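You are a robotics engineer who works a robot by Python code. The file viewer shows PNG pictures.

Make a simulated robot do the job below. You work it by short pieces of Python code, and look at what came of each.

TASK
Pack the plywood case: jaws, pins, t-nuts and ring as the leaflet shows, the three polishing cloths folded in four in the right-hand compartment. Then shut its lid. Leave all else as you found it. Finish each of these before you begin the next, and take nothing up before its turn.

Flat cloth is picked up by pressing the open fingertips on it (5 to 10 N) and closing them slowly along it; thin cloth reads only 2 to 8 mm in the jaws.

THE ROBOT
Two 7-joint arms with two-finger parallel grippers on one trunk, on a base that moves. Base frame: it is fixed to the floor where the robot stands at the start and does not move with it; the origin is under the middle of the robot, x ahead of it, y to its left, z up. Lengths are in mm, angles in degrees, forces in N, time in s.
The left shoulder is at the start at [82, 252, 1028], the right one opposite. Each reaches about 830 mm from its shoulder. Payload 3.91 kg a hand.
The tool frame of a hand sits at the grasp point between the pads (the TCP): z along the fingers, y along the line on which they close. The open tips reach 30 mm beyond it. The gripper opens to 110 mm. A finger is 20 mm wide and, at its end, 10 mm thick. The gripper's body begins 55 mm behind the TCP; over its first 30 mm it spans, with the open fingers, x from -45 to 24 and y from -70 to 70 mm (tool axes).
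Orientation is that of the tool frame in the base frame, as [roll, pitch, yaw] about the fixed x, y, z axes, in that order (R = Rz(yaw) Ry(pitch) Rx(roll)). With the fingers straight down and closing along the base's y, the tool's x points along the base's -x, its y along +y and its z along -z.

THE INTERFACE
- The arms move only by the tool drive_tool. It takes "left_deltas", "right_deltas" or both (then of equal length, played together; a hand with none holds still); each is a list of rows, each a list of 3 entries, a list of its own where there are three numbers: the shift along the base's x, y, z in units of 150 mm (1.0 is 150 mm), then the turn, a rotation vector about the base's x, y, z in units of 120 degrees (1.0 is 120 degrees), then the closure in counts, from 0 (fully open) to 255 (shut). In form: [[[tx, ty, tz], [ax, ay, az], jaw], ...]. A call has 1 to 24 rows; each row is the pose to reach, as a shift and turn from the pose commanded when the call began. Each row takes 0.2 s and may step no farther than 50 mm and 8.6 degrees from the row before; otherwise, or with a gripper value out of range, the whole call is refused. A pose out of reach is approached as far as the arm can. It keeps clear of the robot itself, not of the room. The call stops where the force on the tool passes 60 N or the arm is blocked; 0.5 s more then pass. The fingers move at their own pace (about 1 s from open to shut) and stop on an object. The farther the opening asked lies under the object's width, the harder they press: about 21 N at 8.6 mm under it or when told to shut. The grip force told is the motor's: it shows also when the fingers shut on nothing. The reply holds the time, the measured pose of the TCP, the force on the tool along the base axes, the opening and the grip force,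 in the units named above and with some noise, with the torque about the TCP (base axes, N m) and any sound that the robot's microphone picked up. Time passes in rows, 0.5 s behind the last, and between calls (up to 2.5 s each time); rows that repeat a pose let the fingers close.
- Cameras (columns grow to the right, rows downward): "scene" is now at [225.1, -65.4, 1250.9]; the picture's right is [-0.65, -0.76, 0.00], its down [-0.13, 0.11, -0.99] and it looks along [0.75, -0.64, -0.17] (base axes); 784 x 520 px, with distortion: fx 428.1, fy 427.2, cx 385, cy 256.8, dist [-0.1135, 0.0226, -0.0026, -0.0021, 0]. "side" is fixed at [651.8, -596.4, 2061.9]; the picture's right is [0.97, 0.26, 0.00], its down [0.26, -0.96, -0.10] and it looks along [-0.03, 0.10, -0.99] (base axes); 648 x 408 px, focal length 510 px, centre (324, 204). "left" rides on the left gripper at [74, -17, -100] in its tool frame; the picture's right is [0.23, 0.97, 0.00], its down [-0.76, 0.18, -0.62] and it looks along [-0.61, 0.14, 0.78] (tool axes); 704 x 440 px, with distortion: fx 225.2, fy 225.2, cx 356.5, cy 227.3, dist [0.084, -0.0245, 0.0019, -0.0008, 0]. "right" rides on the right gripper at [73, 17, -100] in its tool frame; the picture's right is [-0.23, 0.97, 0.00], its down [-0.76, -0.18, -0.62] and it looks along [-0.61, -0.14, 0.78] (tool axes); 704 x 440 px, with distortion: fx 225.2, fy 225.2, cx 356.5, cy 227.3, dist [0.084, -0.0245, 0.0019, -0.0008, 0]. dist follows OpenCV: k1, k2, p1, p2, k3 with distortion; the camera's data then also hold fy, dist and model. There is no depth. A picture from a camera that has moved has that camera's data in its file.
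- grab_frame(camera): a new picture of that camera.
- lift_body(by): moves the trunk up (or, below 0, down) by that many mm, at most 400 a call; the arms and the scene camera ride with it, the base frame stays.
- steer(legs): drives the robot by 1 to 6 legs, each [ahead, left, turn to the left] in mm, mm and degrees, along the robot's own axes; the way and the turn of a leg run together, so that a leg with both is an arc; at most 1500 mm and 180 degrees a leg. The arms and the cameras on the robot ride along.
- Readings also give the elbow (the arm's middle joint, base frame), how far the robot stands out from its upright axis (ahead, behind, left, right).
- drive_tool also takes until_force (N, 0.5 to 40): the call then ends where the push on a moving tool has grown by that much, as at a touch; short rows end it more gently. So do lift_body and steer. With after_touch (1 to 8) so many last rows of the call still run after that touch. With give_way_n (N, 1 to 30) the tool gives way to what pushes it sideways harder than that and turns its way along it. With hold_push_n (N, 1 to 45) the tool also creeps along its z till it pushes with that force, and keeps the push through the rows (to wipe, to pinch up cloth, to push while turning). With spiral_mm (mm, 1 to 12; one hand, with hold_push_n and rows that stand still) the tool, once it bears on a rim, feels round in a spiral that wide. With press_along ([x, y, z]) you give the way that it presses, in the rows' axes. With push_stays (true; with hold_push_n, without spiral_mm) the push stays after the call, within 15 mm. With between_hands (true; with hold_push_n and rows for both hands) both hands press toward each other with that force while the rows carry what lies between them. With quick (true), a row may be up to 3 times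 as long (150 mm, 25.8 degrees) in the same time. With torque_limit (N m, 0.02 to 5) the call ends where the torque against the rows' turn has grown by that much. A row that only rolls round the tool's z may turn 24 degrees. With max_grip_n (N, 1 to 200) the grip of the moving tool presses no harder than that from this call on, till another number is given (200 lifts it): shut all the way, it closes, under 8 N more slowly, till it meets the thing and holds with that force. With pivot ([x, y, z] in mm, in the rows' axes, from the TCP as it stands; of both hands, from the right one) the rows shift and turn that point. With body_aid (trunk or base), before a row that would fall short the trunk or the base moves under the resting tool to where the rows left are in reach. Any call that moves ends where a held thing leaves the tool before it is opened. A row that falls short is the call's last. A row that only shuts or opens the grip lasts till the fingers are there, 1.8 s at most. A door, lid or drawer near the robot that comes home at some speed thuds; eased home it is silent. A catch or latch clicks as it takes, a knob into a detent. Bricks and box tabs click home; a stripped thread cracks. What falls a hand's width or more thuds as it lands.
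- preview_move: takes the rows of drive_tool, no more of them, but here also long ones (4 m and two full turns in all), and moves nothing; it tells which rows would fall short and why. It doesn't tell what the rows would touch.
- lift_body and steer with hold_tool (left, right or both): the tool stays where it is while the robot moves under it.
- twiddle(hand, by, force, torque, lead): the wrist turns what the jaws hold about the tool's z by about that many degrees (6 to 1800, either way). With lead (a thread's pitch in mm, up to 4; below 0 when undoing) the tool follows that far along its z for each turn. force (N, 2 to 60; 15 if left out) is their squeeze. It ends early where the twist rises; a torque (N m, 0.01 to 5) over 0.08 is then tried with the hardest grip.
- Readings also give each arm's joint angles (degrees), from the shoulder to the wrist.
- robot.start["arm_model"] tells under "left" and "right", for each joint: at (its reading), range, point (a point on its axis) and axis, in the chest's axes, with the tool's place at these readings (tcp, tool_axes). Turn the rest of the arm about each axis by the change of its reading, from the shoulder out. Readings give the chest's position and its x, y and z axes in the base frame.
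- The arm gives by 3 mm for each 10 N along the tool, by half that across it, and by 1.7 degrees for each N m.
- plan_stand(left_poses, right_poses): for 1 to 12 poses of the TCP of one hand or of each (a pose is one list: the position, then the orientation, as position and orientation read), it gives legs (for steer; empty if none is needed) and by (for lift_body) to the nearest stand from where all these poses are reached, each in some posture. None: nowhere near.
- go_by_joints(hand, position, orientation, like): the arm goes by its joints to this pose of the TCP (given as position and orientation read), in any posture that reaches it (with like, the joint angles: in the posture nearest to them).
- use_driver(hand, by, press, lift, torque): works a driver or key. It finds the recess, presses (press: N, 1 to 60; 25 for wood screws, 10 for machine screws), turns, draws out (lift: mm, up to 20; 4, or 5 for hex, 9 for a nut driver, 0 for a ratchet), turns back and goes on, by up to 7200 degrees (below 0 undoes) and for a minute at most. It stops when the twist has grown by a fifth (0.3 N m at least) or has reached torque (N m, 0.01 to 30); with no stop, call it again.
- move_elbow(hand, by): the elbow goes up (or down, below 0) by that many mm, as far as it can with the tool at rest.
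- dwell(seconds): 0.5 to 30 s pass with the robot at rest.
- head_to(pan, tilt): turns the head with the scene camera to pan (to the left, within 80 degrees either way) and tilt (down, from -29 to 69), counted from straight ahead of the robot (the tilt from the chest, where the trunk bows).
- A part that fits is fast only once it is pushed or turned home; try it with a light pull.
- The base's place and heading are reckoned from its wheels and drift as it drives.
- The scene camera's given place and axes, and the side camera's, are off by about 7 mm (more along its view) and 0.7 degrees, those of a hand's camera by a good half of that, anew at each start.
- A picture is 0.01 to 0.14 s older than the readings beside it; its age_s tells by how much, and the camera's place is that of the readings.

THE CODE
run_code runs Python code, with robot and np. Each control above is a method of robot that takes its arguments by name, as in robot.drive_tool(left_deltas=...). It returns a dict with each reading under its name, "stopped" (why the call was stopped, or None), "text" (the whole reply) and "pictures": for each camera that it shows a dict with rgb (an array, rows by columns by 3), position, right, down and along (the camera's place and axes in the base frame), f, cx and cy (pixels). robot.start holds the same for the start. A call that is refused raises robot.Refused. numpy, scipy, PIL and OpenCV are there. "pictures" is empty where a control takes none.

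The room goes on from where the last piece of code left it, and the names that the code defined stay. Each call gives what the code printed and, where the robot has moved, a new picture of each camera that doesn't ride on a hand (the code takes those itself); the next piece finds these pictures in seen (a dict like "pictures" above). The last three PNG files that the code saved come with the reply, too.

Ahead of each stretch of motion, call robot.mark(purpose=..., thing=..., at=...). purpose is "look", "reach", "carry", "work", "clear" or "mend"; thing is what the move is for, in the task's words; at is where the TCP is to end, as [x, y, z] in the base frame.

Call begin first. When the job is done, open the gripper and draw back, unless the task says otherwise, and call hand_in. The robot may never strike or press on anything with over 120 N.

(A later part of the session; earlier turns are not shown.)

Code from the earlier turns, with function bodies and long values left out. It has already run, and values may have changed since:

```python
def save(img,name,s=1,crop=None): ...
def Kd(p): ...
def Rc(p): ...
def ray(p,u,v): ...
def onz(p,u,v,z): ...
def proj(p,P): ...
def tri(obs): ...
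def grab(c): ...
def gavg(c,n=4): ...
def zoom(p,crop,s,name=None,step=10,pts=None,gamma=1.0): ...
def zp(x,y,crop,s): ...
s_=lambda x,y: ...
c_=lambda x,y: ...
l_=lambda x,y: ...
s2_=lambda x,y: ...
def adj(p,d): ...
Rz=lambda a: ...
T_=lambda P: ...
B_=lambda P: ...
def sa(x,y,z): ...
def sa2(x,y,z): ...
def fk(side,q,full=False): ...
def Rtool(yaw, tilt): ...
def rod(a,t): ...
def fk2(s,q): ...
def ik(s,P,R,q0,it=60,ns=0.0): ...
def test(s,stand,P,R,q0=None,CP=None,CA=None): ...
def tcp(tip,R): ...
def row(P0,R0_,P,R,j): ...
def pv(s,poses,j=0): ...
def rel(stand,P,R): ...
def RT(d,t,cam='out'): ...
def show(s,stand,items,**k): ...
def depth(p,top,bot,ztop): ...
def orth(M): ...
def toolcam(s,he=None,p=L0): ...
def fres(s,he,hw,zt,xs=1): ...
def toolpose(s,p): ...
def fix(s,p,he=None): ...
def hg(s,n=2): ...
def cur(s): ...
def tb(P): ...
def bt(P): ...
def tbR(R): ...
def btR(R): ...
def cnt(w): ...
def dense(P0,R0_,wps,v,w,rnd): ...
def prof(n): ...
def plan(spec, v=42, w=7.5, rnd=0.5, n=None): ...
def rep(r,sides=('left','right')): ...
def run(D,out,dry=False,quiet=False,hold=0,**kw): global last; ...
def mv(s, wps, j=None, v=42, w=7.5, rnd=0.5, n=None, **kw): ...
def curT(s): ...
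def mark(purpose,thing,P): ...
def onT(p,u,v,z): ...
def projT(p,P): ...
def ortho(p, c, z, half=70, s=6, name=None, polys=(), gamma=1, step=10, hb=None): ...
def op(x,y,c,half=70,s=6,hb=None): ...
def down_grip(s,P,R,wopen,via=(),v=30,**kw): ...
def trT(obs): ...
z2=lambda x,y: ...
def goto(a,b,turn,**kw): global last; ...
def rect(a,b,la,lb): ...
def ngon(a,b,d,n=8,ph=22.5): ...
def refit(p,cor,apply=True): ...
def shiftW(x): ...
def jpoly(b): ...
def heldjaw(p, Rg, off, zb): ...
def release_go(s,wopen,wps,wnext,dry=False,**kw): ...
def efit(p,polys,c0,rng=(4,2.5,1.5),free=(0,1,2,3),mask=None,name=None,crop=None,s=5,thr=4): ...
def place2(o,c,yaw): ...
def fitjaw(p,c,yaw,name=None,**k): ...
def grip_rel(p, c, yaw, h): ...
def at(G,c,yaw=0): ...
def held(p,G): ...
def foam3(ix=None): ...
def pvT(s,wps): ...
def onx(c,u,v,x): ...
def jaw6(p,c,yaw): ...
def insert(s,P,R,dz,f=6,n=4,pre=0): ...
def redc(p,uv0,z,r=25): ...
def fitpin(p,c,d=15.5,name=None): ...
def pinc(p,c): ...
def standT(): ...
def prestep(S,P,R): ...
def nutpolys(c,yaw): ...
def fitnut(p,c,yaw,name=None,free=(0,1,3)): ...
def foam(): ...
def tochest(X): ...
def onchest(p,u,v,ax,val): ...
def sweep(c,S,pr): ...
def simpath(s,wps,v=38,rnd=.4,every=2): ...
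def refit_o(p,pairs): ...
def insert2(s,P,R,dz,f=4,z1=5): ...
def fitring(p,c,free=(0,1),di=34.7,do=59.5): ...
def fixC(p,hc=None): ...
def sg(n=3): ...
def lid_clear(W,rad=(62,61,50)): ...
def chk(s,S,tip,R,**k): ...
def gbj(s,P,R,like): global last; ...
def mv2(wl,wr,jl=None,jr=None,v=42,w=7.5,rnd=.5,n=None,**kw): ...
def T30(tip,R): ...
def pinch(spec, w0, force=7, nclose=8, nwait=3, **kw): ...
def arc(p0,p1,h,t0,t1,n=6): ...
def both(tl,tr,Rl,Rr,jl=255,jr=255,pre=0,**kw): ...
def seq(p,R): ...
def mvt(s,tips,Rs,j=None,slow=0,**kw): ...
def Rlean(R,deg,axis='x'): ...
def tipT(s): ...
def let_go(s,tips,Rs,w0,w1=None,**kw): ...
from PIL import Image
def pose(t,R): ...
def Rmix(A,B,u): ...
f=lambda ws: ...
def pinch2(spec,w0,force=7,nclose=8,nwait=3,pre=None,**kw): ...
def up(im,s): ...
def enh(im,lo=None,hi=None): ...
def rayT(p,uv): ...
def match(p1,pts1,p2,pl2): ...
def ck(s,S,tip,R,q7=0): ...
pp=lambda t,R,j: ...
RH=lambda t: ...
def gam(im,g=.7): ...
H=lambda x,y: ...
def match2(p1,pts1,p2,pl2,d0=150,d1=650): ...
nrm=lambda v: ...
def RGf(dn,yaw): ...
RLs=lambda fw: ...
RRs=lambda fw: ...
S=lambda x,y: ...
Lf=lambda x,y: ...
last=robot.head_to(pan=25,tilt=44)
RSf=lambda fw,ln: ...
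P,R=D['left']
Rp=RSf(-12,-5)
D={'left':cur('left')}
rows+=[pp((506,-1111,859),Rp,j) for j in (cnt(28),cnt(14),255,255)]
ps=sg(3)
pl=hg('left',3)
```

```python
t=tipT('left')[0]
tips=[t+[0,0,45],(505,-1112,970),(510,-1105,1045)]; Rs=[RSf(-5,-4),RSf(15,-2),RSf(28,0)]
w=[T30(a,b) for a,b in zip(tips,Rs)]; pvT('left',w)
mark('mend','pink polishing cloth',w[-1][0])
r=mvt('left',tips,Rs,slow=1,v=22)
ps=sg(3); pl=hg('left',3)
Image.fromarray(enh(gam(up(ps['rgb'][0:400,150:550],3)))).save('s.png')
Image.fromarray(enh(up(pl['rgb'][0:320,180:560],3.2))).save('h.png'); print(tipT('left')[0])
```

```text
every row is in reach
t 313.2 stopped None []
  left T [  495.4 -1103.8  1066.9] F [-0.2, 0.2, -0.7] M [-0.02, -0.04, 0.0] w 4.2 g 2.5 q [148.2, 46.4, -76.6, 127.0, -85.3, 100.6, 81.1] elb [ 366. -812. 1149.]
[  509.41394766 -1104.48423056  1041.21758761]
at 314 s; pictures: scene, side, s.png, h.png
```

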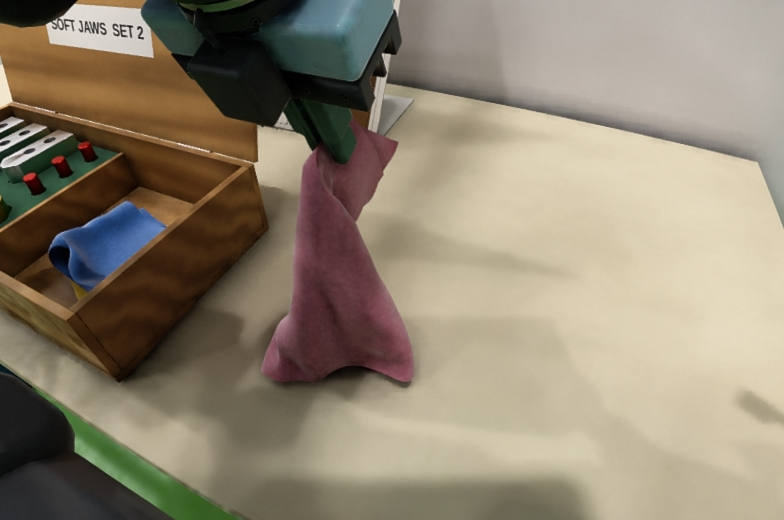

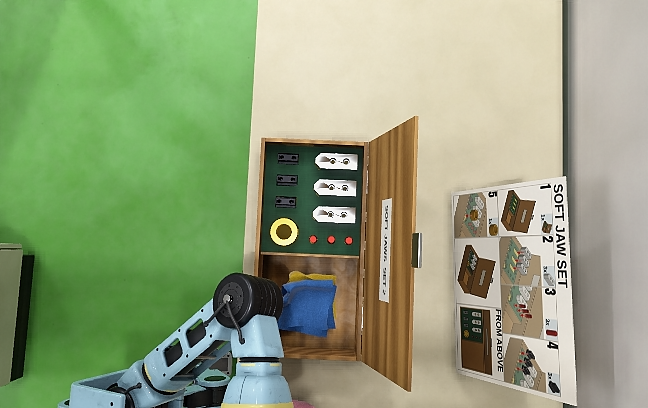

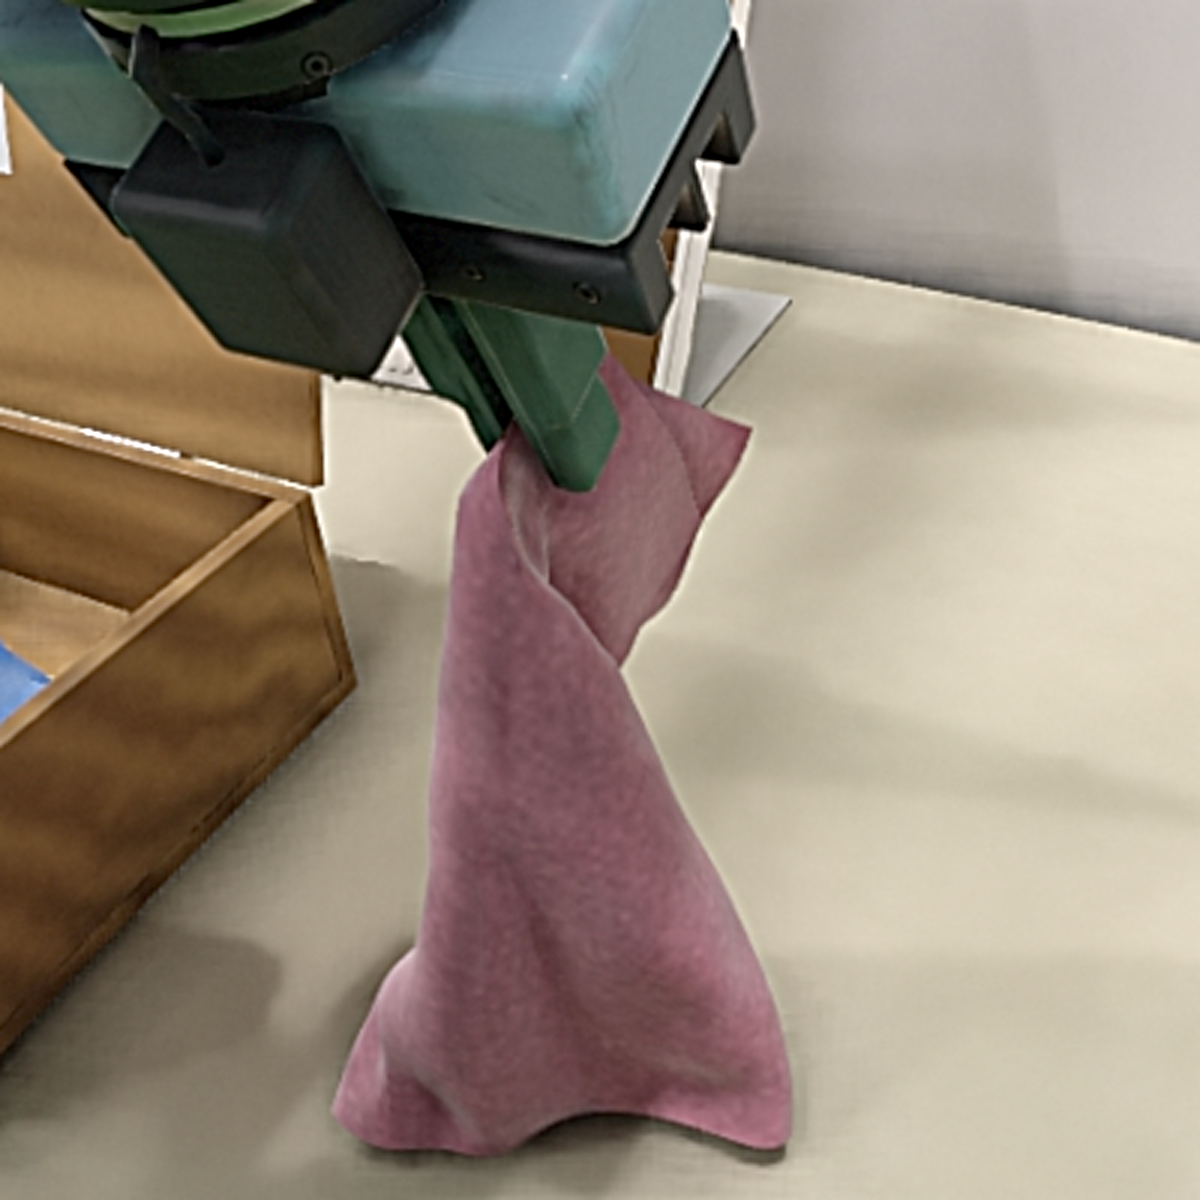

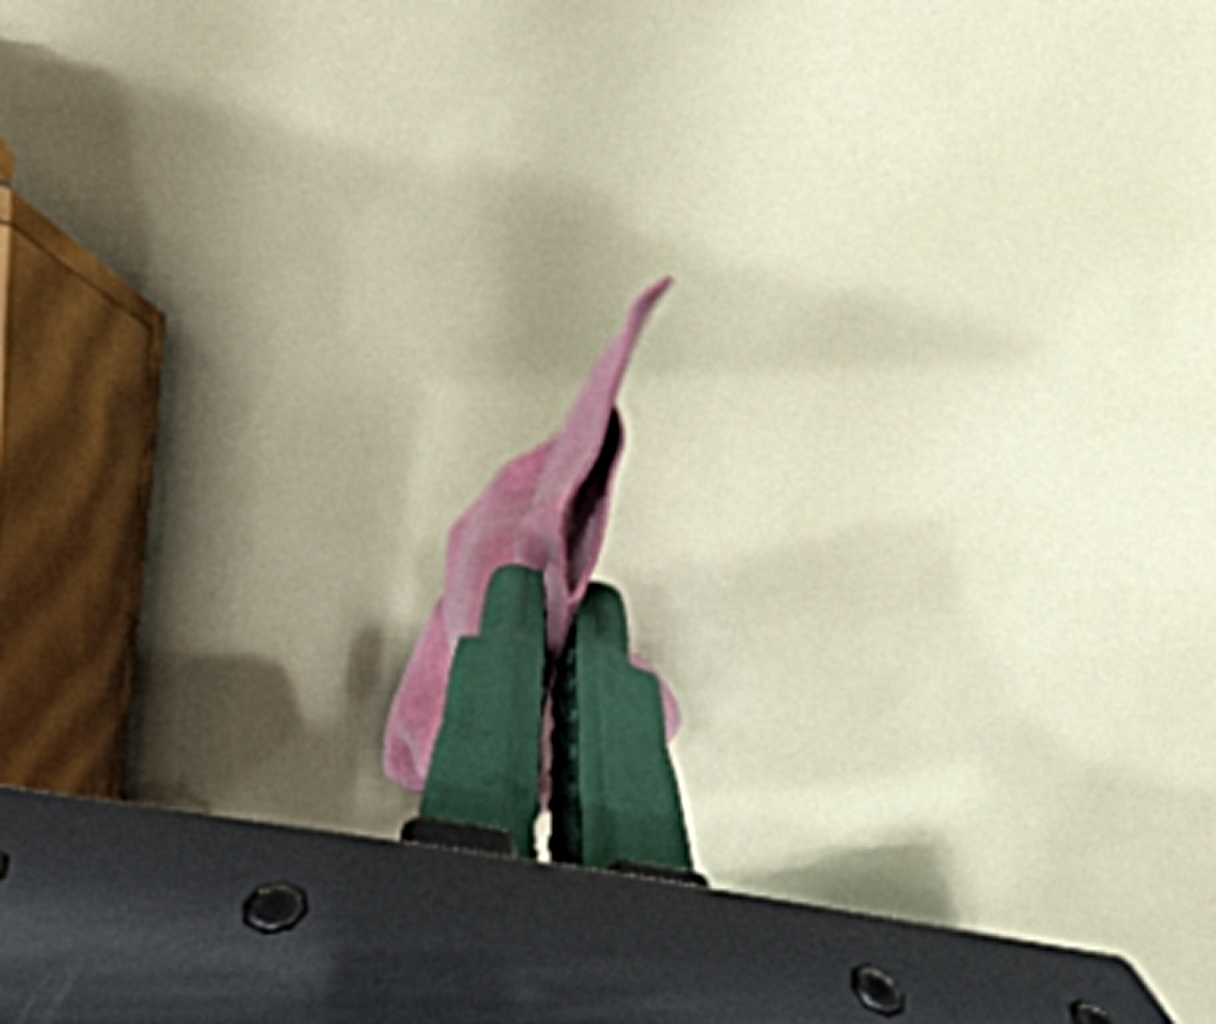

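```python
ps=sg(5); pl=hg('left',5); pr=hg('right',5)
Image.fromarray(enh(gam(up(ps['rgb'][90:290,270:450],6)))).save('s.png')
Image.fromarray(enh(up(pl['rgb'][60:270,280:440],6))).save('h.png')
Image.fromarray(enh(up(pr['rgb'],1.6))).save('hr.png'); print(tipT('left')[0],tipT('right')[0],last['left_grasp_force'],last['left_gripper_width'])
```

```text
[  509.41394766 -1104.48423056  1041.21758761] [  539.86416423 -1530.16597971  1000.47410561] 2.5 4.2
at 314 s; pictures: s.png, h.png, hr.png
```

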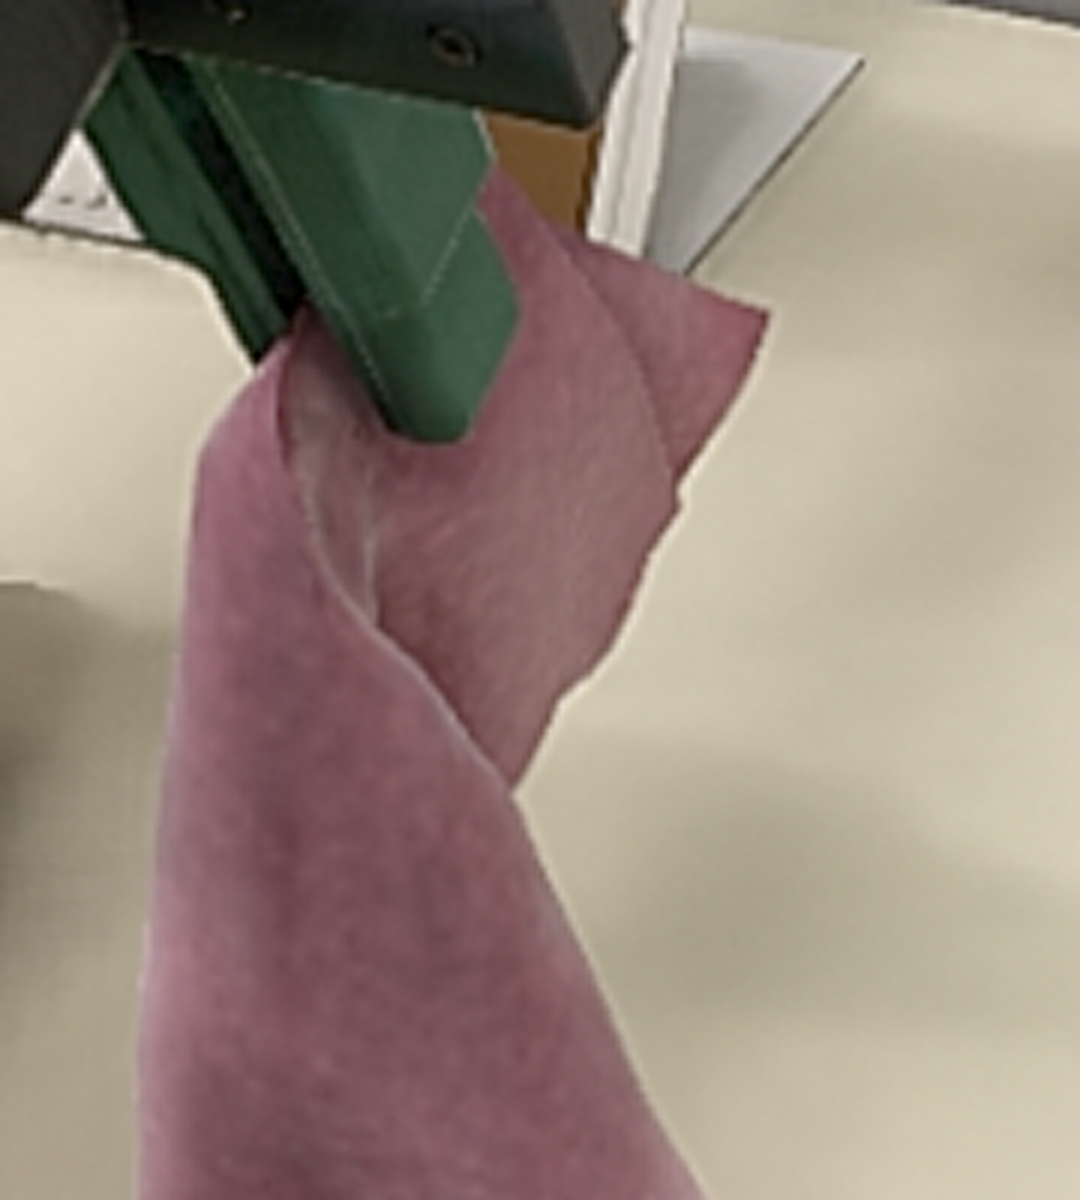

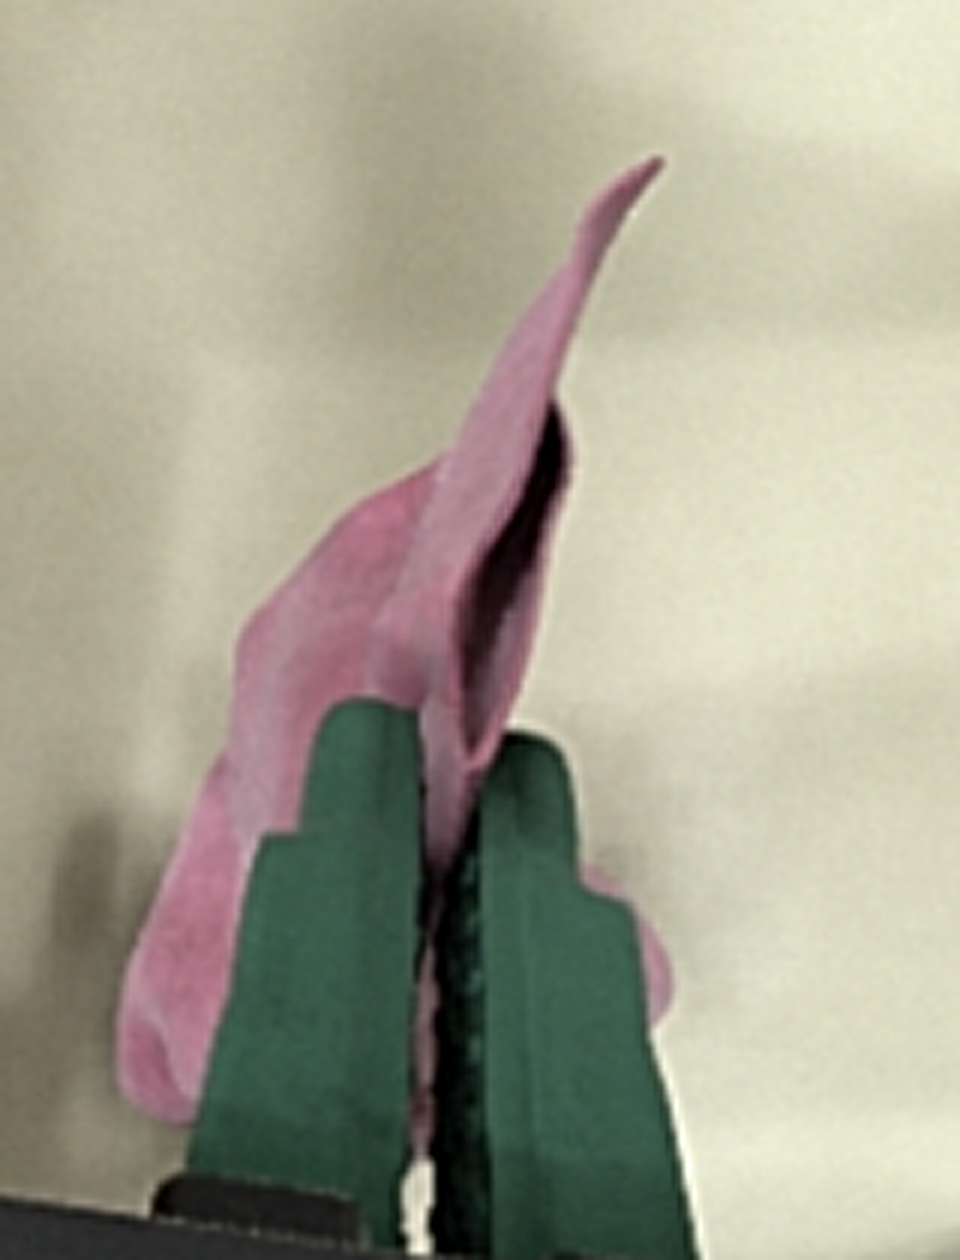

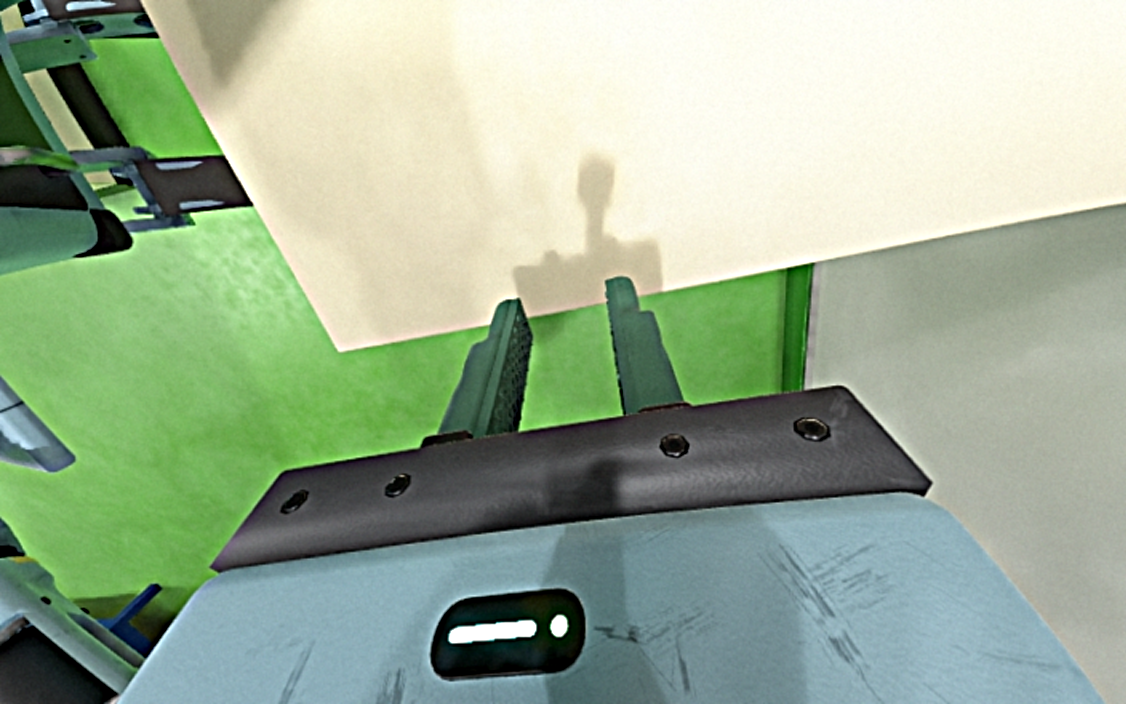

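```python
S=lambda x,y:(270+(x+.5)/6-.5,90+(y+.5)/6-.5); Lf=lambda x,y:(280+(x+.5)/6-.5,60+(y+.5)/6-.5)
X,res=tri([(ps,*S(768,315)),(pl,*Lf(663,160))]); print('P',bt(X).round(1),res)
print('top edge'); match2(ps,[S(*x) for x in [(730,298),(680,275),(620,255),(580,243)]],pl,[Lf(*x) for x in [(663,160),(600,255),(570,340),(550,410),(520,490),(465,590),(462,680),(472,765)]],300,600)
print('side edge'); match2(ps,[S(*x) for x in [(755,360),(725,420),(690,470)]],pl,[Lf(*x) for x in [(663,160),(600,195),(575,250),(510,340),(440,460)]],300,600)
print('Q edge'); match2(ps,[S(*x) for x in [(520,200),(570,260),(630,360),(665,440),(682,500)]],pl,[Lf(*x) for x in [(472,765),(515,700),(545,570),(570,460),(560,410),(548,395)]],300,600)
for q in [(265,375),(410,382),(340,367)]: print(onT(ps,*q,857).round())
```

```text
P [  584.8 -1118.2  1014. ] [0.7 0.7]
top edge
[  576.7 -1115.2  1019.7] 0.08
[  567.5 -1111.8  1027. ] 0.09
[  554.3 -1109.5  1035.8] 0.04
[  546.  -1108.   1041.1] 0.11
side edge
[  585.1 -1115.5  1005.6] 0.04
[  580.8 -1112.8   997.3] 0.09
[  575.  -1109.9   991.3] 0.03
Q edge
[  528.3 -1109.5  1055.4] 0.07
[  537.  -1111.2  1043.8] 0.1
[  547.8 -1113.9  1024.9] 0.07
[  558.7 -1113.6  1006.6] 0.05
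[  560.7 -1115.2   996.1] 0.02
[  416. -1066.   857.]
[  465. -1186.   857.]
[  452. -1123.   857.]
at 314 s; pictures: none, as the robot has not moved
```

```python
Rpres=Rlean(RSf(33,0),-90,'z')
tl=tipT('left')[0]; Rl0=curT('left')[1]; Rr0=curT('right')[1]
wl=[T30([535,-1140,1095],Rmix(Rl0,Rpres,.4)),T30([595,-1215,1120],Rpres)]
wr=[T30([575,-1420,1090],Rmix(Rr0,RH(68),.7)),T30([582,-1365,1118],RH(68))]
simpath('left',wl,every=4); simpath('right',wr,every=3)
D,out=plan({'left':(f(wl),255),'right':(f(wr),cnt(30))},28,7.5,.5)
r=run(D,out,dry=True)
if 'every row is in reach' in r['text']:
    mark('mend','pink polishing cloth',wl[-1][0])
    r=run(D,out)
    last=robot.head_to(pan=0,tilt=30)
    pl=hg('left',4); ps=sg(4); pr=hg('right',4)
    Image.fromarray(enh(gam(up(ps['rgb'][20:400,230:560],3.2)))).save('s.png')
    Image.fromarray(enh(gam(up(pl['rgb'][0:260,230:500],4.4),.8))).save('hl.png'); Image.fromarray(enh(up(pr['rgb'][0:280,200:500],4))).save('hr.png')
```

```text
0 [  497. -1106.  1070.] 0 [148.  46. -76. 126. -85. 100.  80.] elb [ 366. -812. 1149.] cam [  515. -1090.  1193.] [208, 201, 186]
4 [  516. -1125.  1108.] 0 [144.  46. -68. 118. -81.  95.  49.] elb [ 371. -812. 1137.] cam [  539. -1115.  1231.] [200, 187, 178]
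8 [  549. -1156.  1130.] 0 [140.  41. -65. 104. -74.  90.  15.] elb [ 394. -834. 1127.] cam [  572. -1154.  1254.] [175, 145, 163]
12 [  587. -1191.  1143.] 0 [140.  31. -67.  84. -64.  92. -20.] elb [ 423. -883. 1133.] cam [  606. -1197.  1267.] [149, 100, 151]
14 [  595. -1199.  1145.] 0 [141.  29. -69.  79. -61.  93. -28.] elb [ 427. -895. 1140.] cam [  612. -1206.  1269.] [147, 94, 152]
0 [  541. -1533.  1033.] 0 [140.  54. -80. 103. -66.  99. -35.] elb [  345. -1787.  1105.] cam [  559. -1485.  1148.] [685, 630, 559]
3 [  558. -1487.  1071.] 0 [135.  51. -71.  97. -58.  90. -36.] elb [  358. -1779.  1092.] cam [  576. -1480.  1196.] [685, 635, 536]
6 [  576. -1433.  1113.] 0 [126.  47. -61.  94. -51.  77. -36.] elb [  378. -1764.  1065.] cam [  594. -1472.  1231.] [685, 626, 502]
9 [  582. -1393.  1129.] 0 [120.  44. -55.  95. -50.  66. -36.] elb [  392. -1749.  1037.] cam [  599. -1458.  1235.] [685, 606, 471]
15 rows: every row is in reach
t 317.6 stopped None []
  left T [  595.6 -1197.5  1144. ] F [-0.1, 0.2, -0.9] M [-0.08, -0.02, 0.01] w 4.0 g 2.2 q [137.2, 27.7, -62.2, 78.9, -65.4, 96.4, -26.7] elb [ 436. -902. 1123.]
  right T [  582.1 -1393.3  1129.1] F [0.5, -0.6, 0.4] M [0.01, 0.0, 0.04] w 29.9 g 0.1 q [125.8, 46.2, -64.2, 95.1, -43.5, 62.9, -40.4] elb [  383. -1758.  1060.]
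at 319 s; pictures: scene, side, s.png, hl.png, hr.png
```

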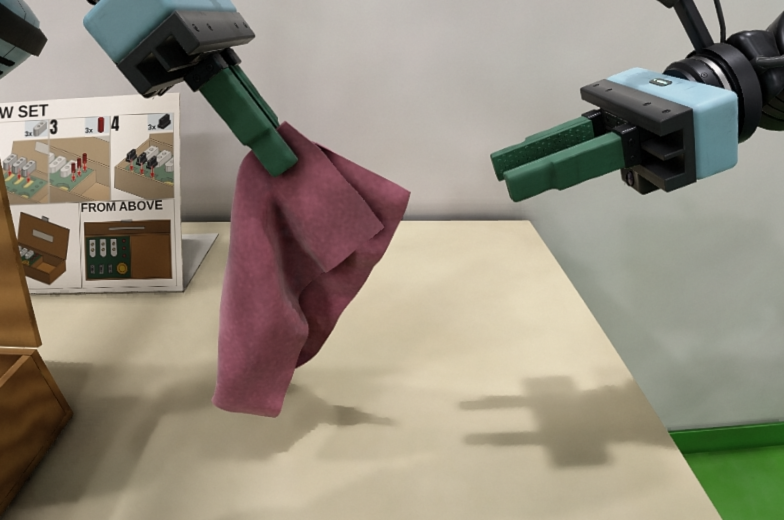

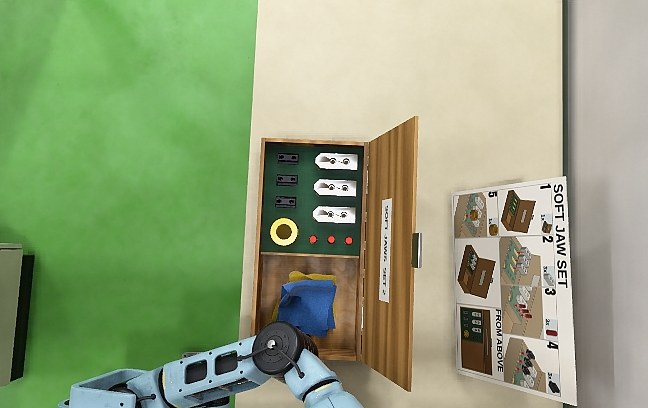

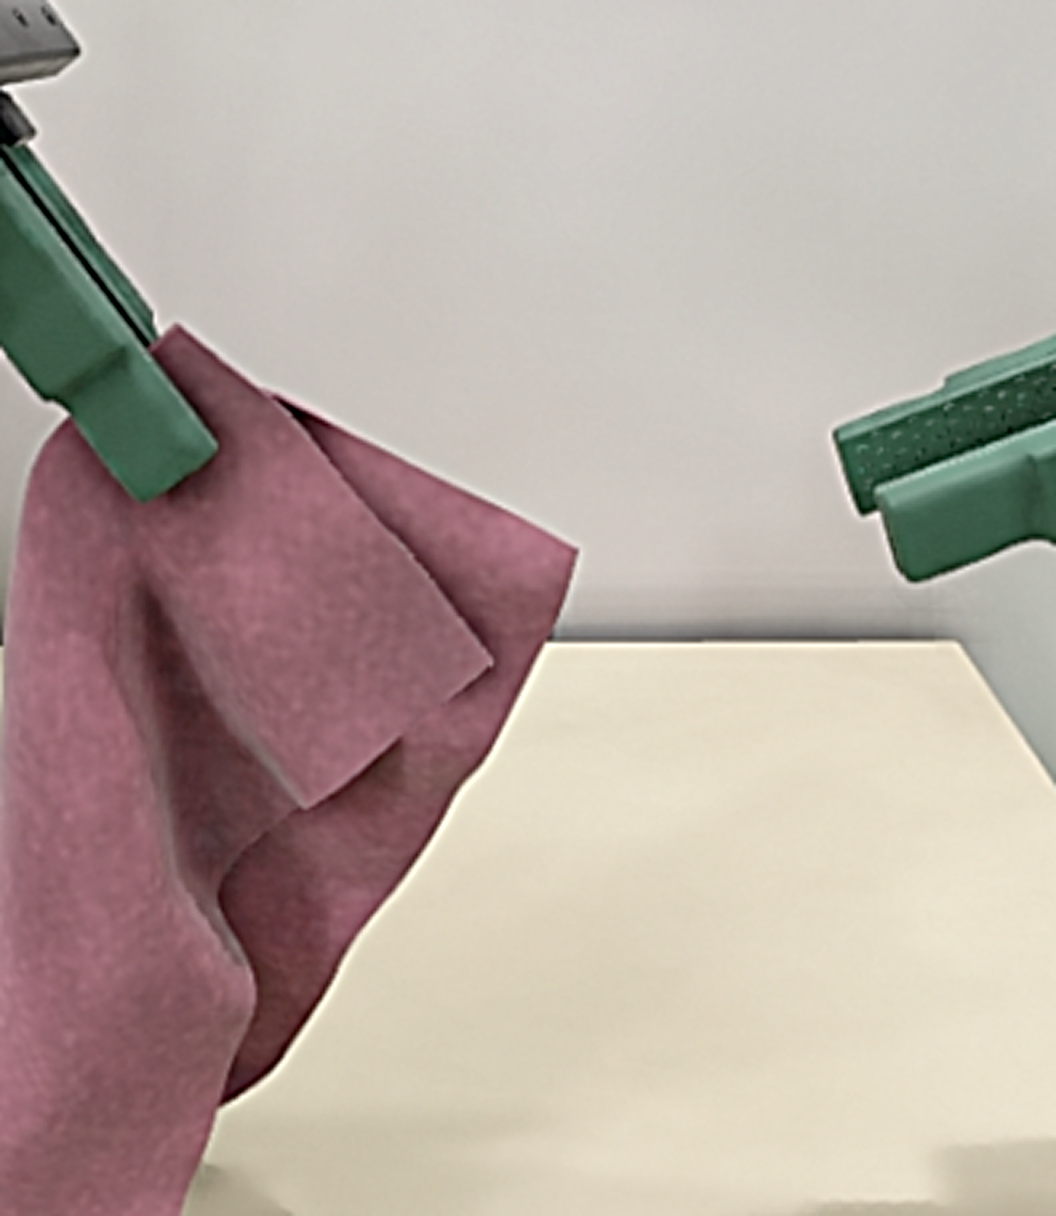

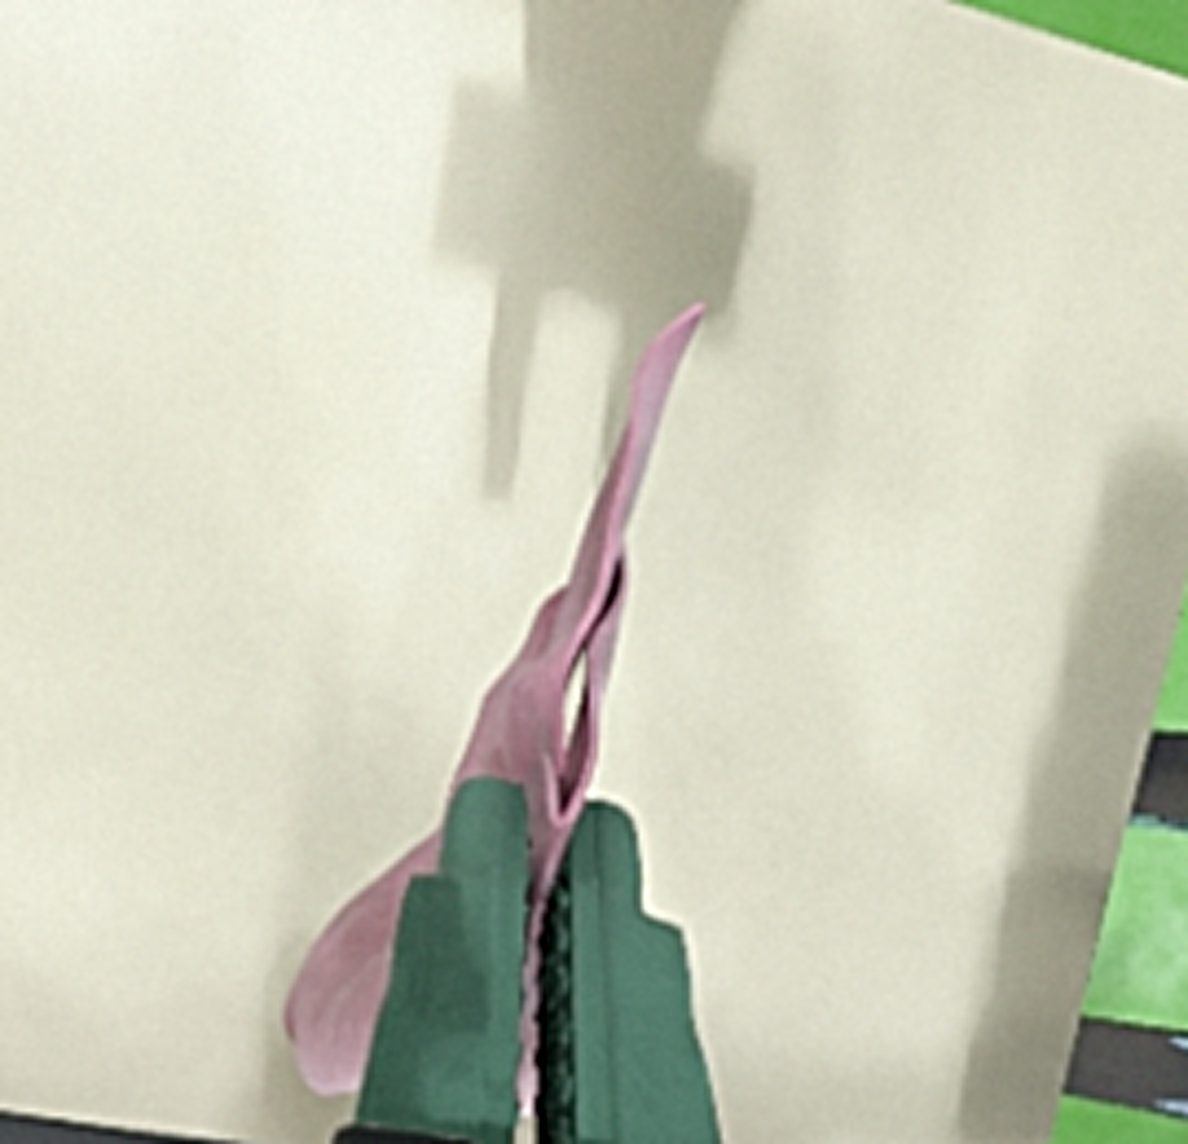

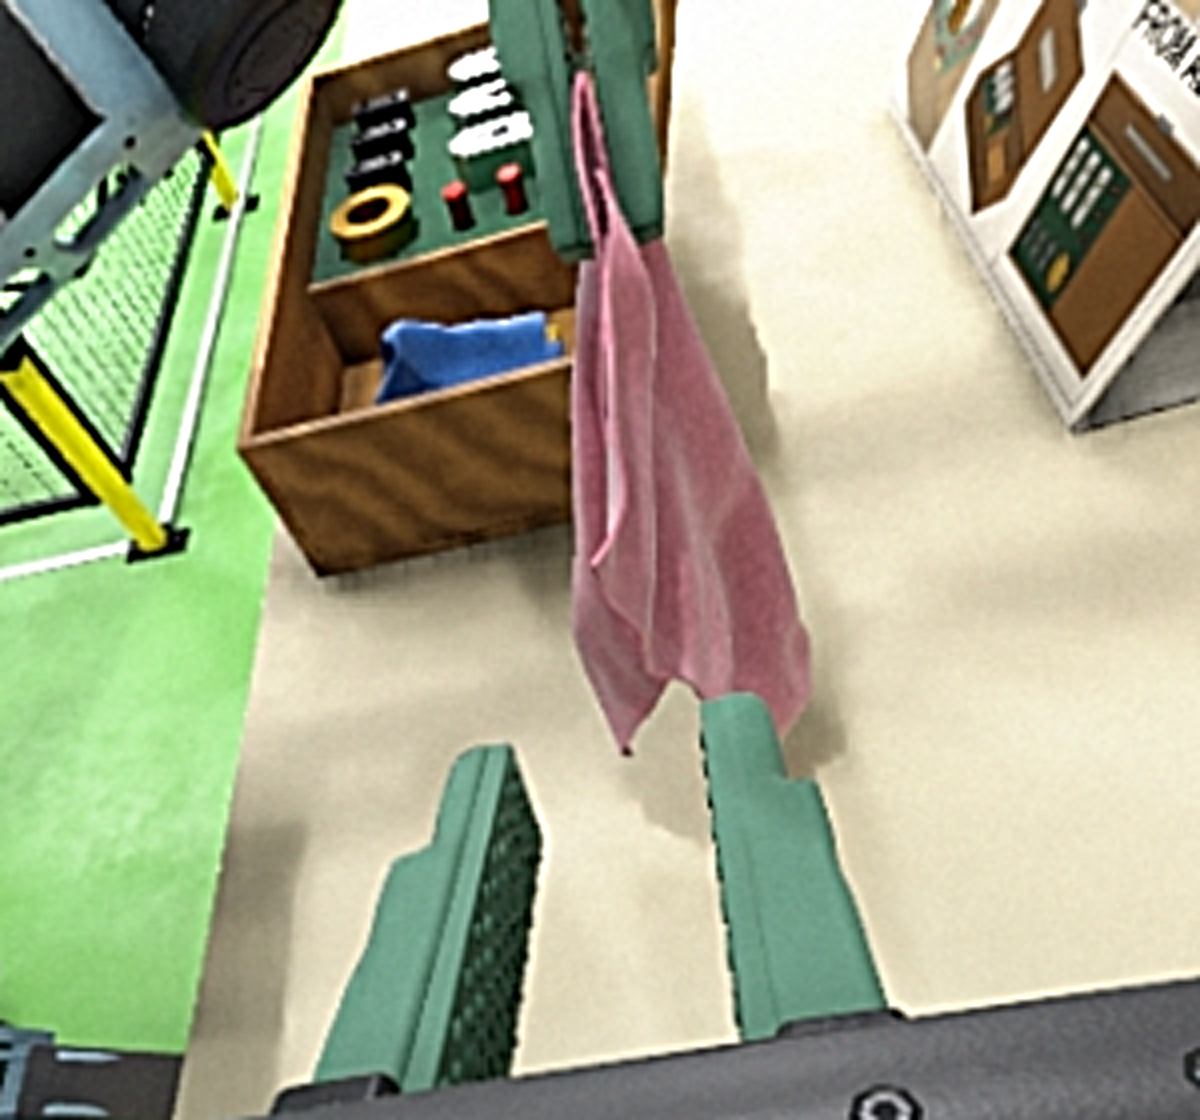

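```python
S=lambda x,y:(230+(x+.5)/3.2-.5,20+(y+.5)/3.2-.5); Lf=lambda x,y:(230+(x+.5)/4.4-.5,(y+.5)/4.4-.5); H=lambda x,y:(200+(x+.5)/4-.5,(y+.5)/4-.5)
for nm,obs in [('s/r',[(ps,*S(577,549)),(pr,*H(596,565))]),('s/l',[(ps,*S(577,549)),(pl,*Lf(702,305))]),('l/r',[(pr,*H(596,565)),(pl,*Lf(702,305))])]:
    X,res=tri(obs); print(nm,bt(X).round(1),res)
print('top'); Et=match2(ps,[S(*x) for x in [(577,549),(520,518),(460,488),(400,458),(340,428)]],pr,[H(*x) for x in [(596,565),(612,520),(612,440),(605,380),(604,300),(603,240)]],300,600)
print('side'); Es=match2(ps,[S(*x) for x in [(565,600),(548,645),(520,700),(490,755)]],pr,[H(*x) for x in [(596,565),(615,600),(640,650),(655,675),(680,680)]],300,600)
print('Q',[ (lambda P:P.round(1))(bt(np.array(ps['position'])+ray(ps,*S(x,y))*np.linalg.norm(tb(Et[1])-np.array(ps['position'])))) for x,y in [(492,662),(430,575),(360,490)]])
for q in [(216,406),(278,414),(296,366)]: print('low',onT(ps,*q,900).round(),onT(ps,*q,880).round())
```

```text
s/r [  579.8 -1301.1  1108. ] [0.9 0.9]
s/l [  584.1 -1300.1  1106.6] [0.8 0.8]
l/r [  581.7 -1300.   1105.7] [2.3 2.3]
top
[  581.9 -1300.7  1107.9] 1.74
[  585.4 -1288.3  1113.7] 0.12
[  587.2 -1275.3  1119.8] 0.14
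[  588.7 -1262.5  1126. ] 0.08
[  590.7 -1249.7  1132. ] 0.12
side
[  580.5 -1298.3  1096.4] 0.02
[  581.4 -1294.8  1085. ] 0.02
[  582.  -1288.7  1070.7] 0.08
[  582.9 -1281.8  1055.5] 0.03
Q [array([  572.9, -1282.3,  1085. ]), array([  580.6, -1268.8,  1102.3]), array([  586.2, -1253.8,  1119.7])]
low [  568. -1126.   900.] [  584. -1116.   880.]
low [  560. -1186.   900.] [  576. -1180.   880.]
low [  622. -1192.   900.] [  642. -1187.   880.]
at 319 s; pictures: none, as the robot has not moved
```

```python
RG2=Rlean(RH(66),-7.5,'z'); Pc=np.array([580.5,-1301,1108.]); zt=RG2[:,2]; print(zt.round(2))
w=[T30(Pc-30*zt,RG2),T30(Pc+24.5*zt,RG2)]
mark('mend','pink polishing cloth',w[-1][0])
D,out=plan({'right':(f(w),cnt(24))},18,7.5,.5)
P_,R_,_=out['right'][-1]; out['right']+=[(P_,R_,cnt(24)),(P_,R_,255),(P_,R_,255)]
r=run(D,out)
pl=hg('left',3); ps=sg(3); pr=hg('right',3)
Image.fromarray(enh(gam(up(ps['rgb'][80:330,250:520],4)))).save('s.png')
Image.fromarray(enh(gam(up(pl['rgb'][0:260,230:500],4.4),.8))).save('hl.png'); Image.fromarray(enh(up(pr['rgb'][0:280,200:500],4))).save('hr.png')
```

```text
[ 0.12  0.91 -0.41]
t 322.0 stopped None []
  right T [  580.3 -1306.   1110.1] F [0.3, -0.3, 0.5] M [-0.01, 0.0, 0.05] w 2.0 g 20.9 q [130.9, 39.5, -73.4, 101.9, -57.1, 46.5, -23.3] elb [  407. -1726.  1080.]
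at 322 s; pictures: scene, side, s.png, hl.png, hr.png
```

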